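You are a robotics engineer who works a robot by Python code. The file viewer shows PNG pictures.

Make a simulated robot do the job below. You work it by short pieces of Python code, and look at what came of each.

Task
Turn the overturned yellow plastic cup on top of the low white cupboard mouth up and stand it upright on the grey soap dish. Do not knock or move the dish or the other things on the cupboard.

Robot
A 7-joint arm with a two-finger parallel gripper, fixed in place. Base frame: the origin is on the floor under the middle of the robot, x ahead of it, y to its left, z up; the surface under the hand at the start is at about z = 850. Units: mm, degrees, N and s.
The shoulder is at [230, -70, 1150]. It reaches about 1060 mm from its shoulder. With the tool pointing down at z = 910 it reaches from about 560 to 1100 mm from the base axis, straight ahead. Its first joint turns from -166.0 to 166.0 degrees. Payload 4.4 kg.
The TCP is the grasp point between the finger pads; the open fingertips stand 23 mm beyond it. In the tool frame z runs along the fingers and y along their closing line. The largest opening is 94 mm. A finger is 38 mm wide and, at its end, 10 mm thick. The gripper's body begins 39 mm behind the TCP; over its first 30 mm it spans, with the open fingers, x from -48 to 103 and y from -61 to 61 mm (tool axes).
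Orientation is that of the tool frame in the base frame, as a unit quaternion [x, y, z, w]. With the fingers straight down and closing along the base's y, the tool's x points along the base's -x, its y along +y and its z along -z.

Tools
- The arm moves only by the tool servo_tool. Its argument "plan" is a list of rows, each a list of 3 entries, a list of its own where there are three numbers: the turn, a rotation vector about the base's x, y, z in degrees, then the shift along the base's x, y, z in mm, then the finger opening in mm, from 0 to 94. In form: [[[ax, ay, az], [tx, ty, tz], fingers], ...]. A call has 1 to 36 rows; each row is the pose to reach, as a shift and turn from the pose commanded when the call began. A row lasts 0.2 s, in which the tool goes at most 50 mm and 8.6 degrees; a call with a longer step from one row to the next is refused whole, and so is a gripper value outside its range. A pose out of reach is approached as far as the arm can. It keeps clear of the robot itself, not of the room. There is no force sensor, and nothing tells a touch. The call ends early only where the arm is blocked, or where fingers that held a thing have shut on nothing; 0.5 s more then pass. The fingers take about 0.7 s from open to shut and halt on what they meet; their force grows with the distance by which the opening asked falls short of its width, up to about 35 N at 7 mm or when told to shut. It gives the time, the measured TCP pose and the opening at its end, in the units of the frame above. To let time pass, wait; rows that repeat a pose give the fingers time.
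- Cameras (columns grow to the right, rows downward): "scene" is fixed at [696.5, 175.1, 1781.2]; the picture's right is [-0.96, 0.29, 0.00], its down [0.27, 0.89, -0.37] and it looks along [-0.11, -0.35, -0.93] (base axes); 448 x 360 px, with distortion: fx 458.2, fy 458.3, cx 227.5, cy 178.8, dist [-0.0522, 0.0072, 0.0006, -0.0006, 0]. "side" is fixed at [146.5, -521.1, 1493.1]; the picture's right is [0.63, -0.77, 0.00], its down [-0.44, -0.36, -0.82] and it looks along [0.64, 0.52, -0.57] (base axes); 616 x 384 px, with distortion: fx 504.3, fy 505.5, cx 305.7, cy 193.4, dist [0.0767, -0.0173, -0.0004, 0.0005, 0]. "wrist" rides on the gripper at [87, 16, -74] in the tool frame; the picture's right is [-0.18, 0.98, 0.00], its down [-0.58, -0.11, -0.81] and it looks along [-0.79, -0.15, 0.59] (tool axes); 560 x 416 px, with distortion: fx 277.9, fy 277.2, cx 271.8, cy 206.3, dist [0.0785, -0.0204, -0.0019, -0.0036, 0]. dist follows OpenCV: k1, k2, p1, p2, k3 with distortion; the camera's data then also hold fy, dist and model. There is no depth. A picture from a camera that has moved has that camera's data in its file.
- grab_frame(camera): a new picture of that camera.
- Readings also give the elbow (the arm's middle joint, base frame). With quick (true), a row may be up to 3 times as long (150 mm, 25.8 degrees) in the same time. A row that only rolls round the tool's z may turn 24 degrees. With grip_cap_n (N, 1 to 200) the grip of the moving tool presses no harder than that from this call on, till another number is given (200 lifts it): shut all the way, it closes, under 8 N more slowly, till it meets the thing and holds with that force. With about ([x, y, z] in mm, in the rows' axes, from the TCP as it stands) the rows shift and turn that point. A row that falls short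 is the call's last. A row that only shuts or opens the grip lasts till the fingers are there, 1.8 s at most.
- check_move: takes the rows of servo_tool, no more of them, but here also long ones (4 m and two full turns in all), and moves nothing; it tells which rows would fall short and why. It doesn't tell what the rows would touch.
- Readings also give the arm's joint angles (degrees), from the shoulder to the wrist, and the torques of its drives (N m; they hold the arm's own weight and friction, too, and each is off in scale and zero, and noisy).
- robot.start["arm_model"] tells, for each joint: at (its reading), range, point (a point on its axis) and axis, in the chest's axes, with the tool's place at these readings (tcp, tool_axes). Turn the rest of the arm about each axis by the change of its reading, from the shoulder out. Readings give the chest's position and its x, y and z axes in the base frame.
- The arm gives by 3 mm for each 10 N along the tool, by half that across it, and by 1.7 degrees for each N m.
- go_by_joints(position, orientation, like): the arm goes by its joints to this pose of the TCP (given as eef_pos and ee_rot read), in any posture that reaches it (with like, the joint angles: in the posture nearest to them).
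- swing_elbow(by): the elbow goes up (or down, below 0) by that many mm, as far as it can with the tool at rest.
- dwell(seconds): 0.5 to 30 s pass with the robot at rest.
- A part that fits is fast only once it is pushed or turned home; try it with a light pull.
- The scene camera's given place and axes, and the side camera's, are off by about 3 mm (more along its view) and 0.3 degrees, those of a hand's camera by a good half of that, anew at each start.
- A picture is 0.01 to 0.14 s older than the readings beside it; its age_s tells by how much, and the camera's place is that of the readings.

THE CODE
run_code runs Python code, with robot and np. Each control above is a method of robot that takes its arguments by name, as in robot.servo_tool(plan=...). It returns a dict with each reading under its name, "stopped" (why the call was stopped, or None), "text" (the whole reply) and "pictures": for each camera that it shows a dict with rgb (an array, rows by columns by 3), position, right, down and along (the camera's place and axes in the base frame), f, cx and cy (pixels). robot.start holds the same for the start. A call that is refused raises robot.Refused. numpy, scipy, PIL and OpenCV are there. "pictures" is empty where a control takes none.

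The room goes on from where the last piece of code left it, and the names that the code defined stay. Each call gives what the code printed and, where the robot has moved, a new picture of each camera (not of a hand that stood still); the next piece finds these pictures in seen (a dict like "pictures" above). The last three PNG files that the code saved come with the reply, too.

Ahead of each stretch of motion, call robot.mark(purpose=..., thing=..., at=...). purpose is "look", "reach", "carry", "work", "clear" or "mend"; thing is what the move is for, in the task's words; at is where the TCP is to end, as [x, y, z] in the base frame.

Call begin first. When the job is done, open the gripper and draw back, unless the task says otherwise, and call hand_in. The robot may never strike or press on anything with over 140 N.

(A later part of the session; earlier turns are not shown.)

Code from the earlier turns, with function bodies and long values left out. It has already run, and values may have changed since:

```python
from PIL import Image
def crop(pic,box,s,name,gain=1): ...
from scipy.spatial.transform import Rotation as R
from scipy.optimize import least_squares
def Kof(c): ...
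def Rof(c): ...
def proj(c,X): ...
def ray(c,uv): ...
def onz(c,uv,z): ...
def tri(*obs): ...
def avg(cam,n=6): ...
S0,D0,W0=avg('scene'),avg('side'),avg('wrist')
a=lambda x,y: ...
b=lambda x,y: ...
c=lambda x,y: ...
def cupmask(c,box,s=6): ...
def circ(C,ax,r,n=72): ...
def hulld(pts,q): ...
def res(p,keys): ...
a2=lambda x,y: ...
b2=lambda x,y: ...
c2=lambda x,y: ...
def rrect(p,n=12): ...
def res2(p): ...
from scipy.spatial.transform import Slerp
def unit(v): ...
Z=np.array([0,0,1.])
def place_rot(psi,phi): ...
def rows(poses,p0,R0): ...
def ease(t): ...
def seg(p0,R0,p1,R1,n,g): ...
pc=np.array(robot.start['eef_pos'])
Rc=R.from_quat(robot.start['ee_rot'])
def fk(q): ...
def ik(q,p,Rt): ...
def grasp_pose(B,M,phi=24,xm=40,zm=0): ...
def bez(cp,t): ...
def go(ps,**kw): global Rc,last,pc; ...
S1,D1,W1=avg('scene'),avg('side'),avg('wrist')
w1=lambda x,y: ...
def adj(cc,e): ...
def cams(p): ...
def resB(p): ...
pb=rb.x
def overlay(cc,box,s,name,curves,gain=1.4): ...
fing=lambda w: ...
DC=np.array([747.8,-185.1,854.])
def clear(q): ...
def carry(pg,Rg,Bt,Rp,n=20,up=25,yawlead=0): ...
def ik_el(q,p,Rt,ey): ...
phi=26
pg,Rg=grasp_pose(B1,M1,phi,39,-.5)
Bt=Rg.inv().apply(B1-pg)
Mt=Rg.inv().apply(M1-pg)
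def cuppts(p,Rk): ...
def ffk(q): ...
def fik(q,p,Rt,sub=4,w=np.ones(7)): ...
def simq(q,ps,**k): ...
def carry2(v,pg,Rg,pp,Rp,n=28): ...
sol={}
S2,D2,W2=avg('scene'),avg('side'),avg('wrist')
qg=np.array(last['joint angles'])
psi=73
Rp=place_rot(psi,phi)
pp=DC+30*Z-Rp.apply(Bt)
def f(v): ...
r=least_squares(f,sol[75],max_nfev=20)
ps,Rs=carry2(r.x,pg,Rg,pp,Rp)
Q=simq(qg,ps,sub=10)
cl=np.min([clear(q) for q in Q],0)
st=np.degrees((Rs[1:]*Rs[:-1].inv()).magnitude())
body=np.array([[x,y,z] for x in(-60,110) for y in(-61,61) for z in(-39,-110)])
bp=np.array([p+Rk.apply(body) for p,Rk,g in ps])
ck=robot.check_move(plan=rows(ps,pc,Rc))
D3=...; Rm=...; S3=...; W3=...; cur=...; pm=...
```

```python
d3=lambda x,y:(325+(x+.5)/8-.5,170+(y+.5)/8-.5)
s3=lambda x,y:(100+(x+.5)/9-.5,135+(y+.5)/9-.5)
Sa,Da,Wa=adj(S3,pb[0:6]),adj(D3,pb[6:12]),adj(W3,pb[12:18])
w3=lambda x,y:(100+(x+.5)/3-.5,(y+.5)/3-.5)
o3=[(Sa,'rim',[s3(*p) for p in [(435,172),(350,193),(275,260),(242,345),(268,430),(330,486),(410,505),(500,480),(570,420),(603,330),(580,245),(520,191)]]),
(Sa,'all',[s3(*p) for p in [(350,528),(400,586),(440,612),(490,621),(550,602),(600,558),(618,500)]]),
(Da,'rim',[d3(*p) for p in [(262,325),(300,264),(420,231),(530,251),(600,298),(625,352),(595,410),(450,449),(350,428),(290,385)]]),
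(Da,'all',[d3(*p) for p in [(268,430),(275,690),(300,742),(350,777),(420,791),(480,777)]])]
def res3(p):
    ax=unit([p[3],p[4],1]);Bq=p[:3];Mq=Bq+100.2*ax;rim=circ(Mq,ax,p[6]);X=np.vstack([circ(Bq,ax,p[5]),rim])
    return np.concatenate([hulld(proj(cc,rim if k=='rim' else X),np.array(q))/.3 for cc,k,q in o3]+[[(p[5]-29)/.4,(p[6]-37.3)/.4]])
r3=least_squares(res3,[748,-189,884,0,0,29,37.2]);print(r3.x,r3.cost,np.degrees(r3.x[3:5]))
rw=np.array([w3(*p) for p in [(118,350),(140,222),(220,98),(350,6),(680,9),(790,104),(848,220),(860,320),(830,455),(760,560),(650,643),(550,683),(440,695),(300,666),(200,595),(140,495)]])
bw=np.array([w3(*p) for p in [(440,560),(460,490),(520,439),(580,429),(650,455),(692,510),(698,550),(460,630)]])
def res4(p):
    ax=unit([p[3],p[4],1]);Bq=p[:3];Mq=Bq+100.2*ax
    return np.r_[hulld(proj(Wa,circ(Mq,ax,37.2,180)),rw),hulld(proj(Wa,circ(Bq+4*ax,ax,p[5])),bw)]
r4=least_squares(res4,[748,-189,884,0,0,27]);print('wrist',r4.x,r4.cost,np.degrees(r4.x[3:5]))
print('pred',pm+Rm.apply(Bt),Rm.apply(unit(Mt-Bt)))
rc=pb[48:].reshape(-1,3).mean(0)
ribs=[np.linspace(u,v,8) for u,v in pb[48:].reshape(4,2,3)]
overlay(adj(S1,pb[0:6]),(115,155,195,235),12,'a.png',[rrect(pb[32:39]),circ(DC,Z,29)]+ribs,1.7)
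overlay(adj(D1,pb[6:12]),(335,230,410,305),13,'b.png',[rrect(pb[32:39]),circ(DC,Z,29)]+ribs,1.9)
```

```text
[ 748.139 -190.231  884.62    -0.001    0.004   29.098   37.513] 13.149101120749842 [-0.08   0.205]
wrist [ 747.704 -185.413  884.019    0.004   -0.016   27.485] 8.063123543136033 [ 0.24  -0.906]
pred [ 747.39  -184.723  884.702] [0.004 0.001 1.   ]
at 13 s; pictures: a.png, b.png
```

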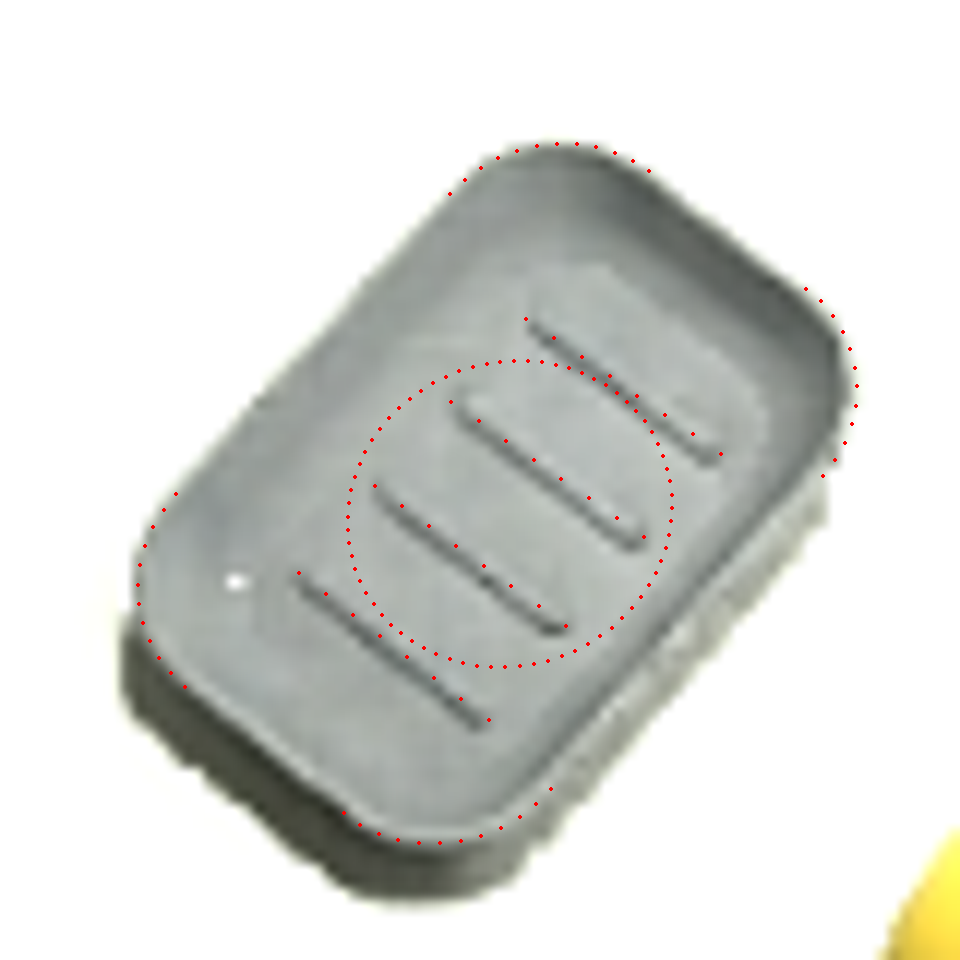

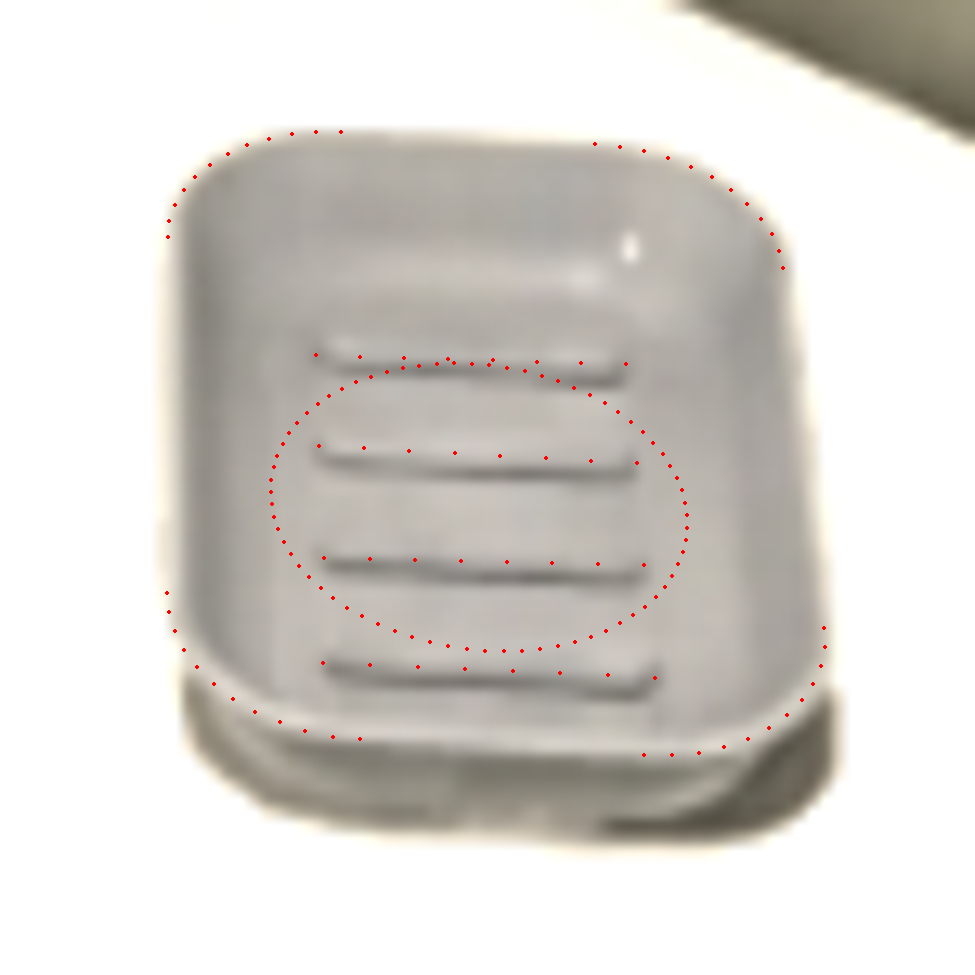

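```python
pe=pc+np.array([-0.3,5.1,-32.7]);pm3=pm.copy()
robot.mark(purpose='carry',thing='yellow plastic cup',at=pe.round(1).tolist())
ps=[(bez([pc,pe+22*Z,pe+6*Z,pe],ease(t)),Rc,0) for t in np.arange(1,7)/6]
go(ps)
S4,D4,W4=avg('scene'),avg('side'),avg('wrist')
pm=np.array(last['eef_pos']);Rm=R.from_quat(last['ee_rot']);print(r3.x[:3]+pm-pm3)
Bq=np.array([747.8,-185.1,853]);cur=[circ(Bq,Z,29.1),circ(Bq+100.2*Z,Z,37.5),rrect(pb[32:39])]
overlay(adj(D4,pb[6:12]),(325,170,445,305),8,'b.png',cur,1.8)
overlay(adj(S4,pb[0:6]),(100,135,210,240),9,'c.png',cur,1.6)
Image.fromarray(np.clip(128+2*(W4['rgb']-W3['rgb']),0,255).astype(np.uint8)).resize((1120,832)).save('a.png')
```

```text
None time: 14.3
eef_pos: [742.7, -194.9, 920.8]
ee_rot: [0.68, 0.504, 0.427, -0.319]
grip_width: 68.9
joint angles: [41.9, 55.2, 13.7, 111.9, 62.2, 59.2, 19.3]
joint torques: [-0.05, -26.49, 1.09, -3.33, 0.37, -1.66, -0.14]
elbow: [537.8, -334.6, 1381.8]
joints allow a turn about the tool's z of: [160.0, -290.0]
chest position: [231.0, -1.4, 1148.8]
chest axes: [[1.0, 0.0, -0.0009], [0.0, 1.0, 0.0008], [0.0009, -0.0008, 1.0]]
cmd [ 742.633 -195.92   916.167] [ 0.682  0.504  0.426 -0.315]
[ 748.039 -184.531  855.82 ]
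at 14 s; pictures: scene, wrist, side, b.png, c.png, a.png
```

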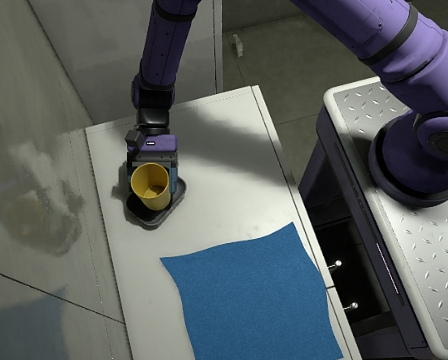

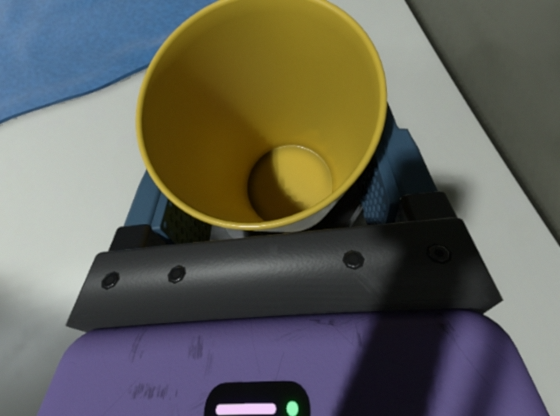

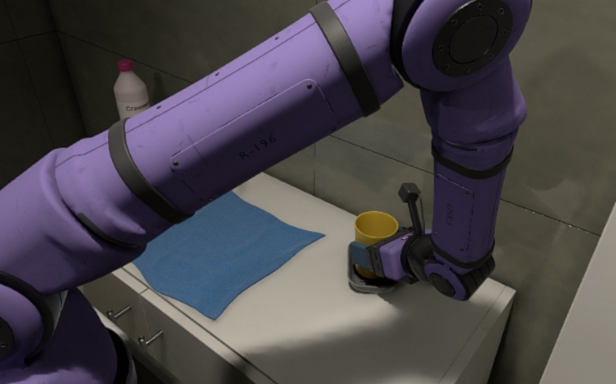

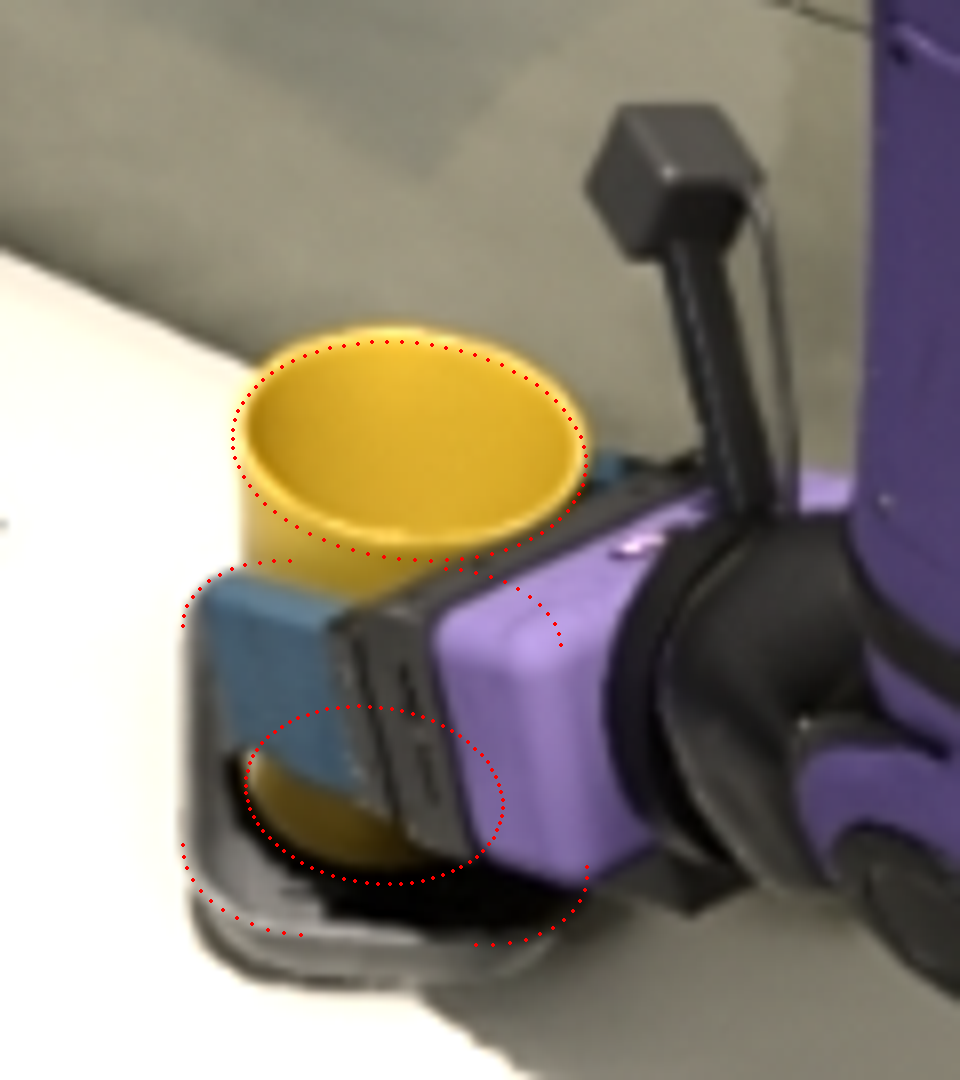

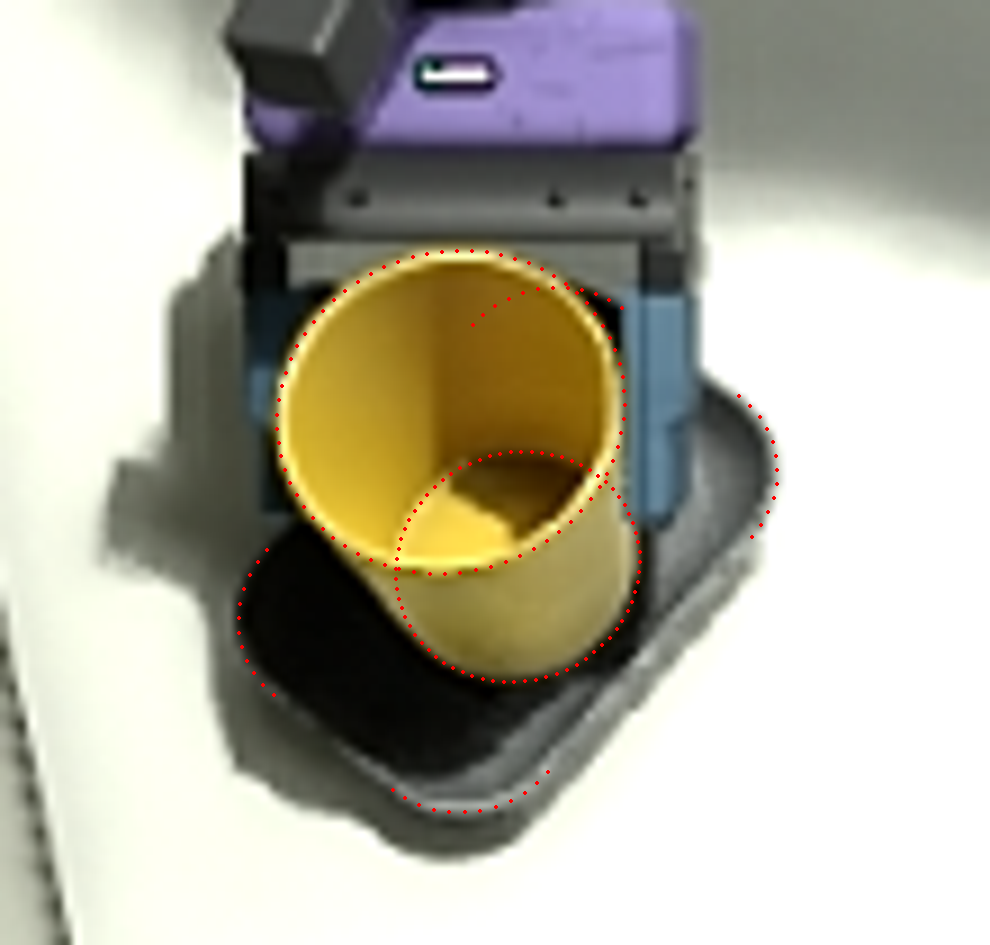

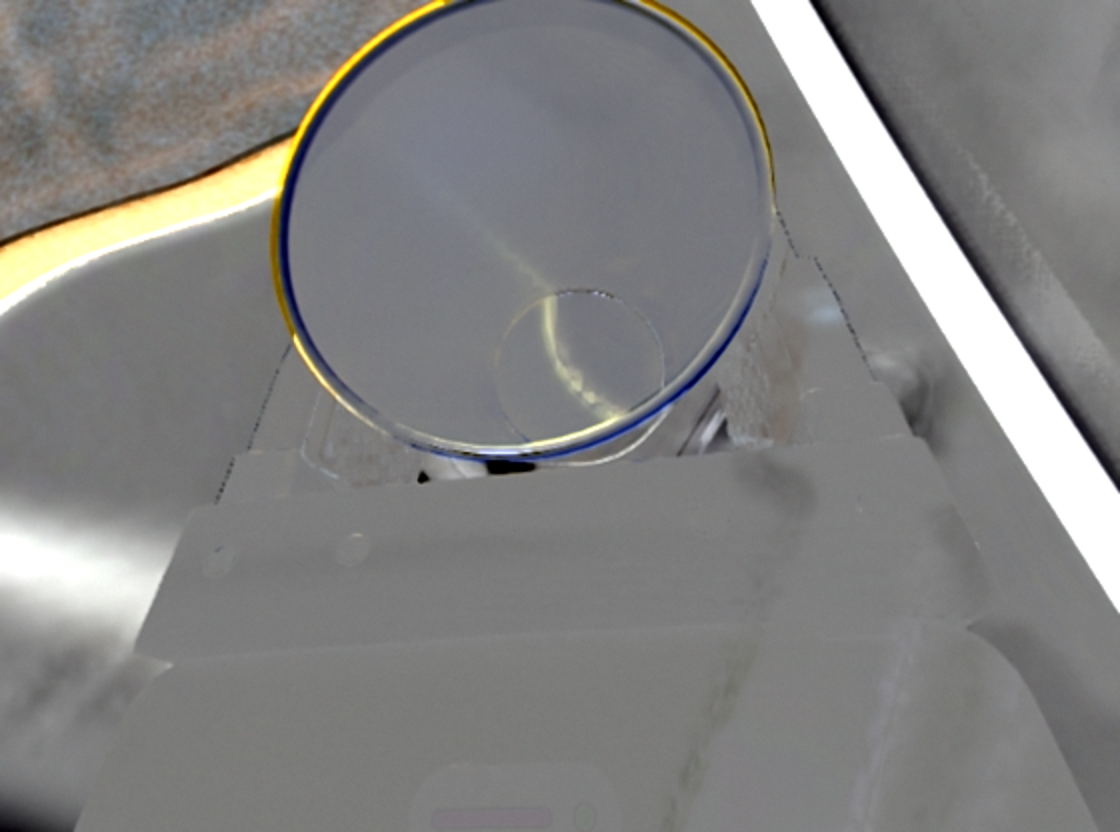

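```python
hh=np.array([np.cos(np.radians(psi)),np.sin(np.radians(psi)),0])
pend=pc-35*hh+np.array([-45,0,175])
robot.mark(purpose='clear',thing='yellow plastic cup',at=pend.round(1).tolist())
go([(pc+3*Z,Rc,94)]*3)
S5,D5=avg('scene'),avg('side')
Bq=np.array([747.8,-185.1,856.5]);cur=[circ(Bq,Z,29.1),circ(Bq+100.2*Z,Z,37.5),rrect(pb[32:39])]
overlay(adj(D5,pb[6:12]),(325,170,445,305),8,'b.png',cur,1.8)
overlay(adj(S5,pb[0:6]),(100,135,210,240),9,'c.png',cur,1.6)
ps=[(bez([pc,pc-22*hh+55*Z,pc-40*hh+135*Z,pend],ease(t)),Rc,94) for t in np.arange(1,10)/9]
Q=simq(last['joint angles'],ps);print([np.round(clear(q)) for q in Q],Q[-1])
print([np.round([(p-pc)@hh,(p-pc)@np.cross(Z,hh),(p-pc)[2]]) for p,_,_ in ps])
```

```text
None time: 15.0
eef_pos: [743.7, -195.9, 919.5]
ee_rot: [0.681, 0.506, 0.423, -0.317]
grip_width: 93.4
joint angles: [41.8, 55.1, 13.6, 112.0, 62.2, 58.9, 19.4]
joint torques: [0.38, -33.15, 3.09, -3.15, 0.58, 0.86, -0.06]
elbow: [537.2, -329.2, 1383.9]
joints allow a turn about the tool's z of: [160.0, -290.0]
chest position: [231.5, -1.5, 1148.7]
chest axes: [[1.0, 0.0, -0.0014], [0.0, 1.0, 0.0009], [0.0014, -0.0009, 1.0]]
cmd [ 742.633 -195.92   919.167] [ 0.682  0.504  0.426 -0.315]
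[array([142., 144.]), array([142., 144.]), array([143., 146.]), array([136., 149.]), array([128., 153.]), array([122., 161.]), array([118., 172.]), array([117., 184.]), array([117., 194.]), array([117., 198.])] [ 46.983  33.667  12.071 119.731  56.813  70.445  29.549]
[array([-2.,  0.,  6.]), array([-8.,  0., 22.]), array([-16.,   1.,  47.]), array([-25.,   3.,  77.]), array([-33.,   9., 108.]), array([-40.,  17., 136.]), array([-45.,  29., 156.]), array([-47.,  39., 168.]), array([-48.,  43., 172.])]
at 15 s; pictures: scene, wrist, side, b.png, c.png
```

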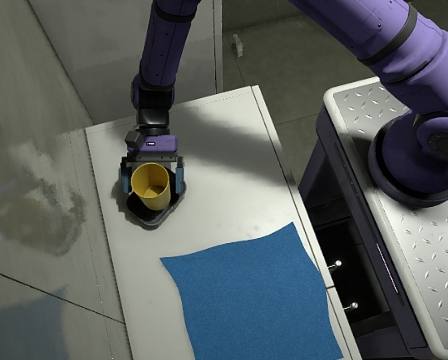

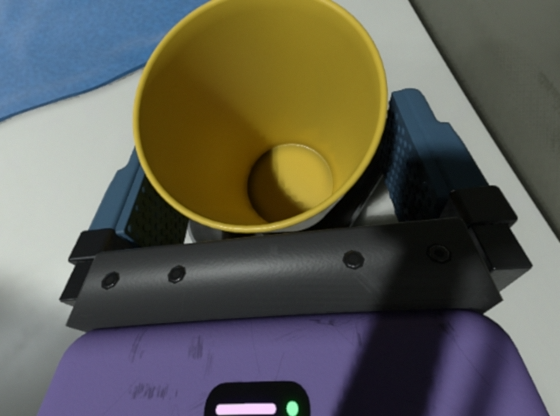

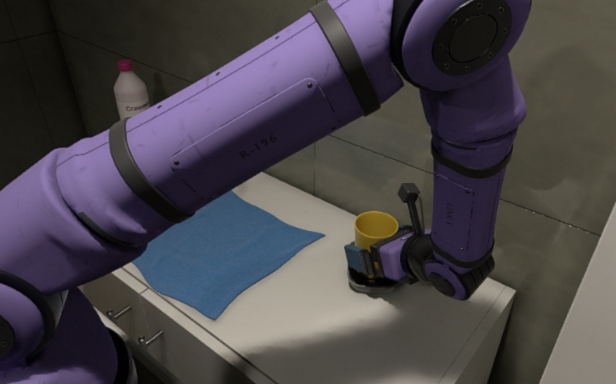

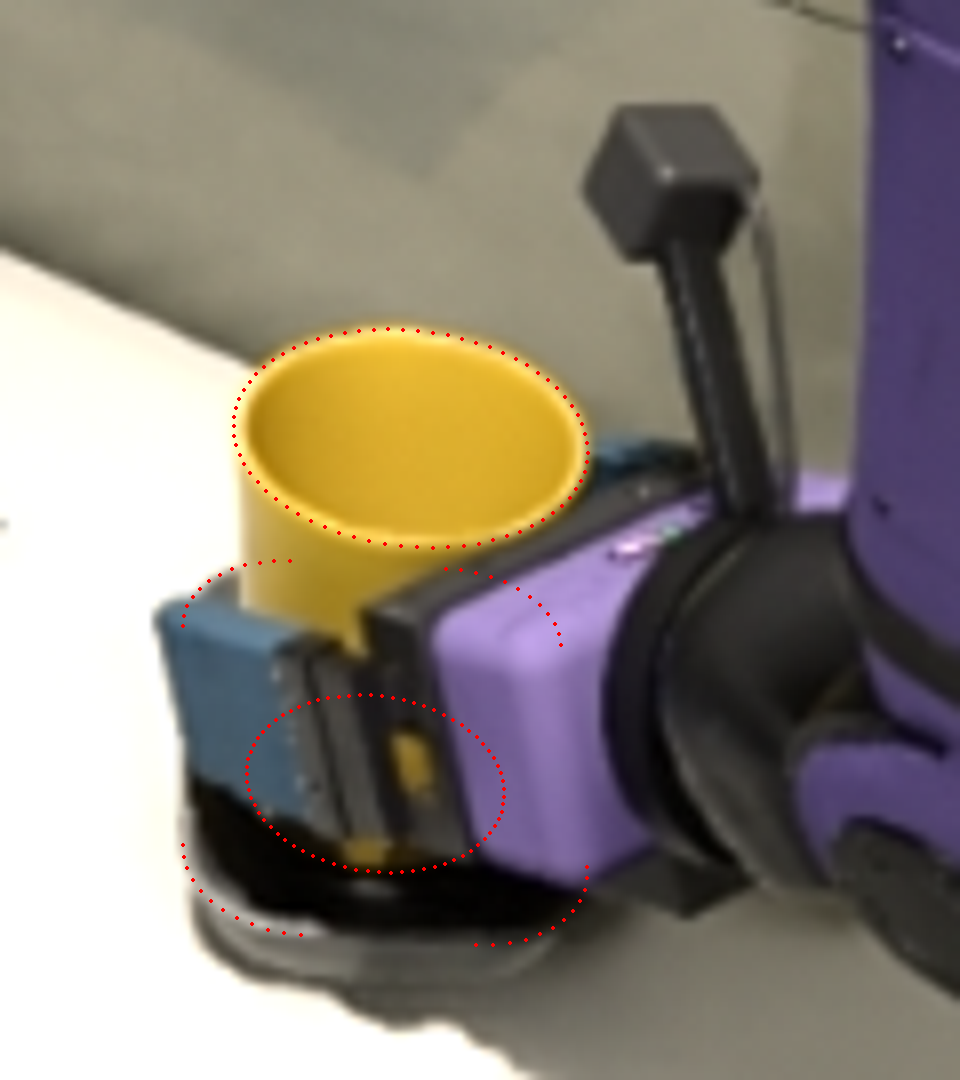

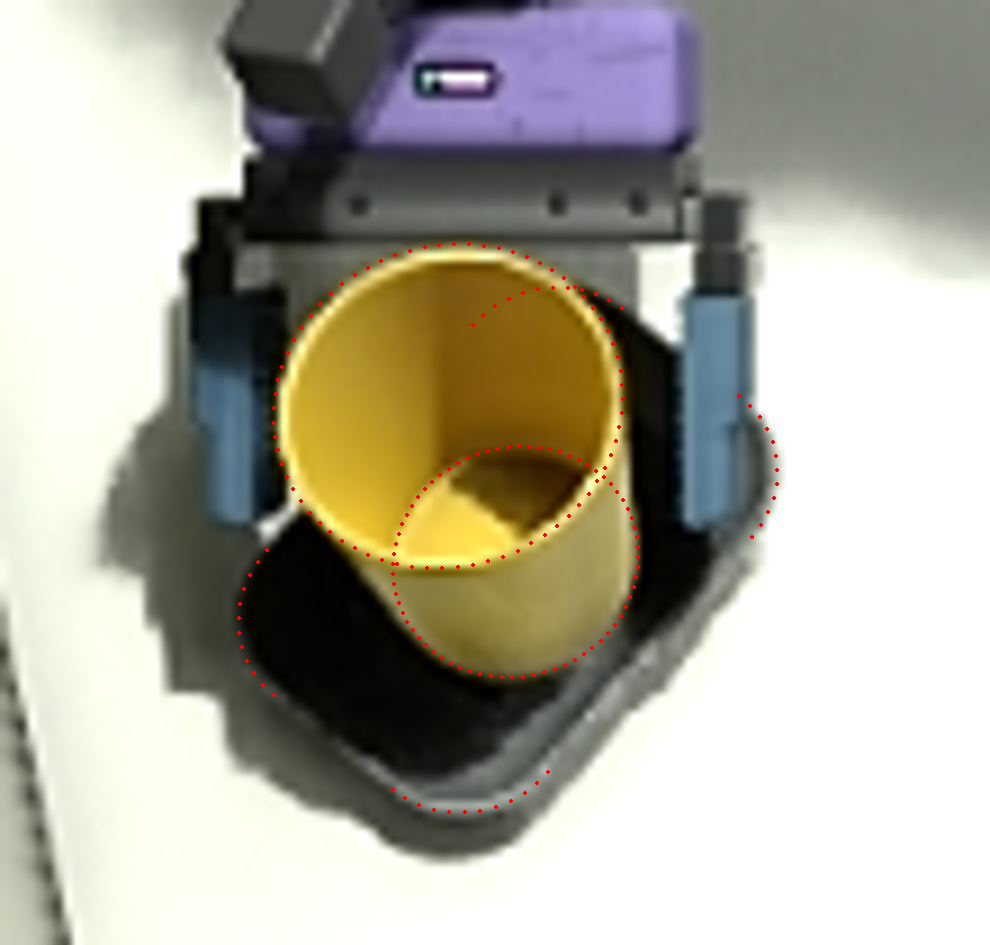

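```python
pend=pc-25*hh+np.array([-35,0,170])
ps=[(bez([pc,pc-22*hh+55*Z,pc-34*hh+135*Z,pend],ease(t)),Rc,94) for t in np.arange(1,10)/9]
print(np.min([clear(q) for q in simq(last['joint angles'],ps)],0))
robot.mark(purpose='clear',thing='yellow plastic cup',at=pend.round(1).tolist())
go(ps)
S6,D6=avg('scene'),avg('side')
overlay(adj(D6,pb[6:12]),(325,190,435,305),8,'b.png',cur,1.8)
overlay(adj(S6,pb[0:6]),(100,135,210,240),9,'c.png',cur,1.6)
Image.fromarray(np.clip(.8*(D6['rgb']+D0['rgb']),0,255).astype(np.uint8)).resize((1232,768),Image.BICUBIC).save('a.png')
```

```text
[124.194 143.787]
None time: 17.2
eef_pos: [702.0, -220.9, 1091.3]
ee_rot: [0.682, 0.504, 0.424, -0.317]
grip_width: 93.4
joint angles: [46.3, 34.1, 13.5, 118.9, 57.3, 69.3, 31.0]
joint torques: [0.32, -26.74, 2.18, -5.89, 0.7, 0.94, 0.0]
elbow: [439.5, -275.0, 1514.1]
joints allow a turn about the tool's z of: [150.0, -310.0]
chest position: [231.4, -1.4, 1148.7]
chest axes: [[1.0, 0.0, -0.0013], [0.0, 1.0, 0.0008], [0.0013, -0.0008, 1.0]]
cmd [ 700.324 -219.827 1089.167] [ 0.682  0.504  0.426 -0.315]
at 17 s; pictures: scene, wrist, side, b.png, c.png, a.png
```

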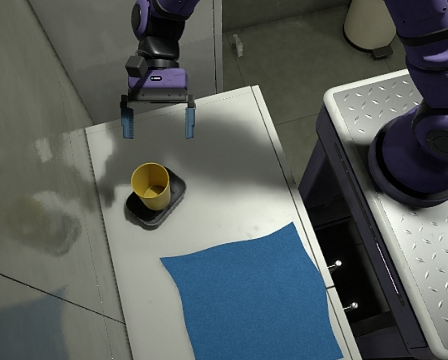

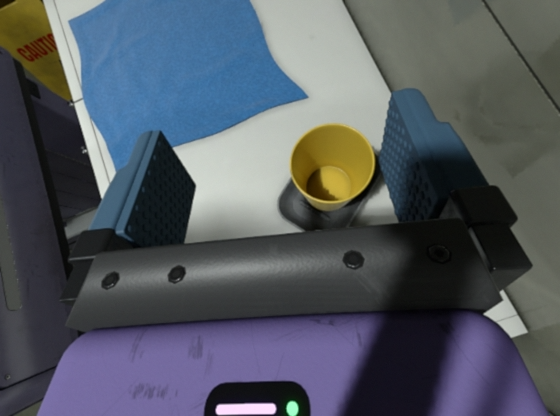

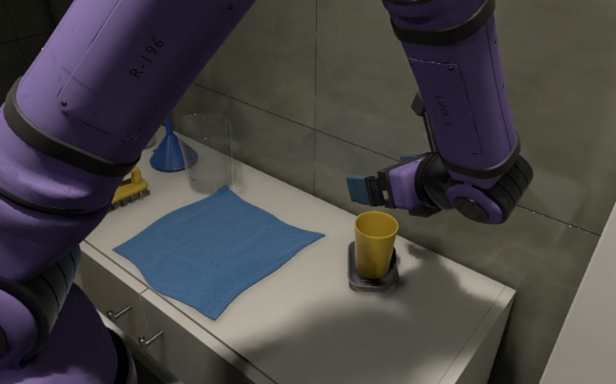

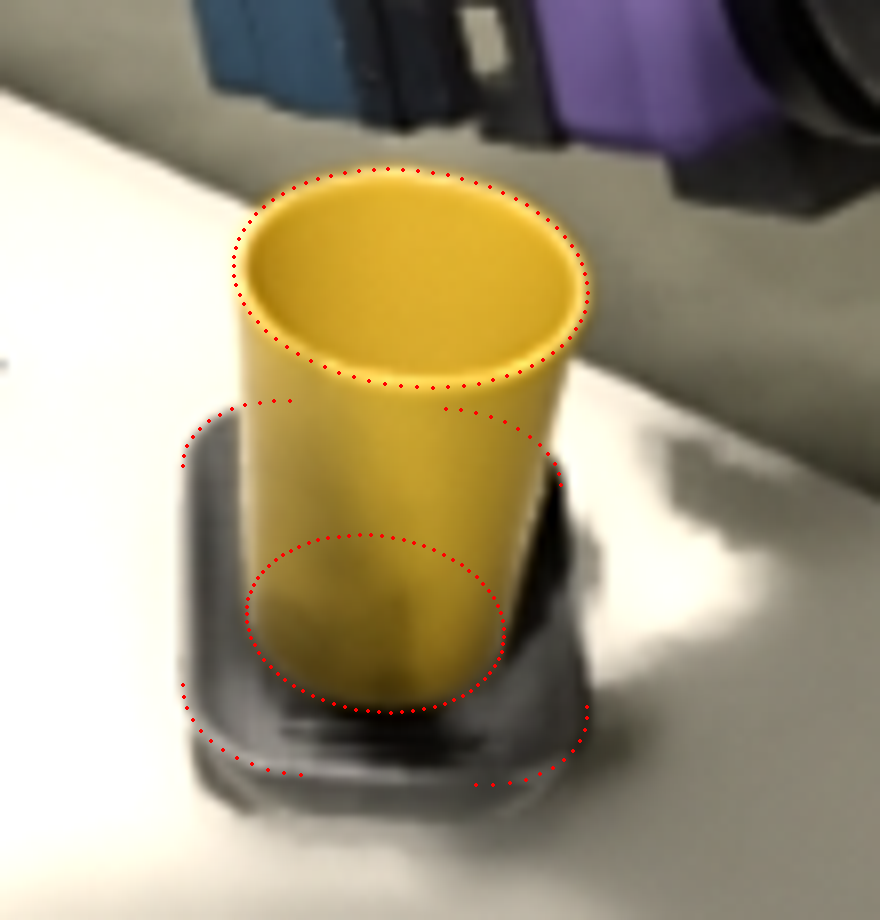

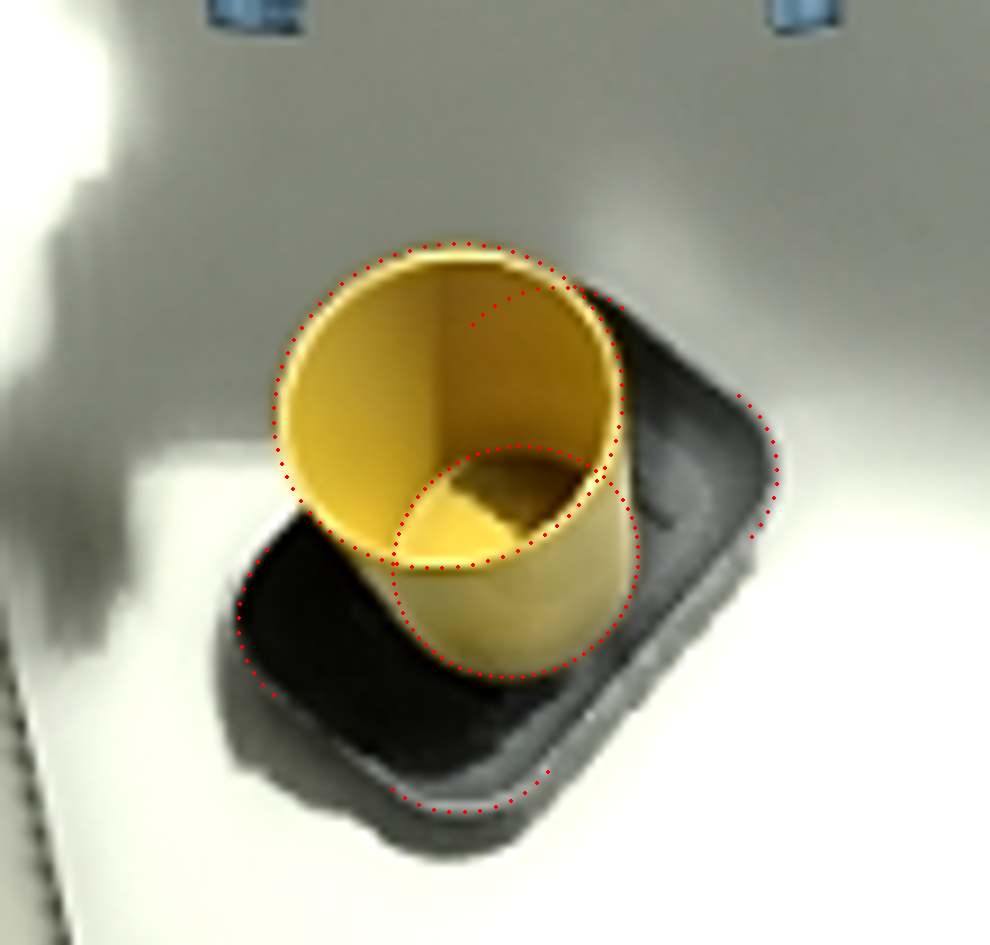

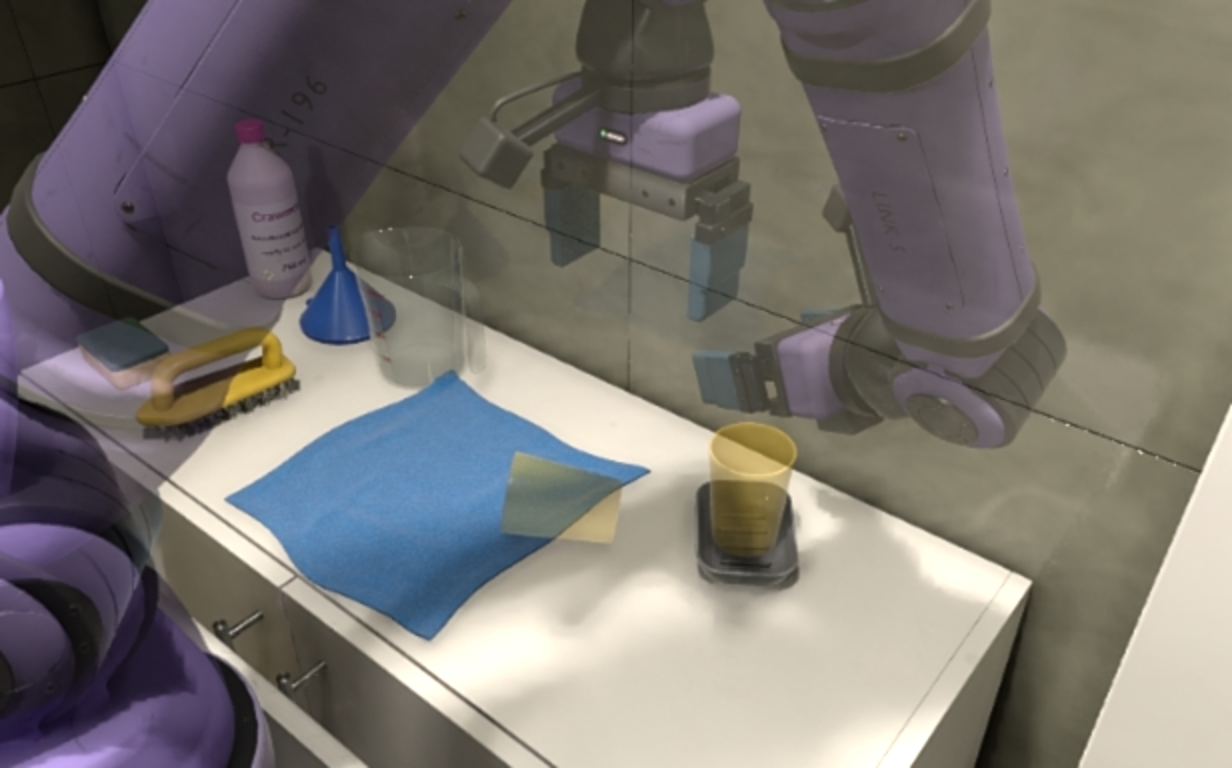

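Request:
hand_in()

```text
Handed in.
```

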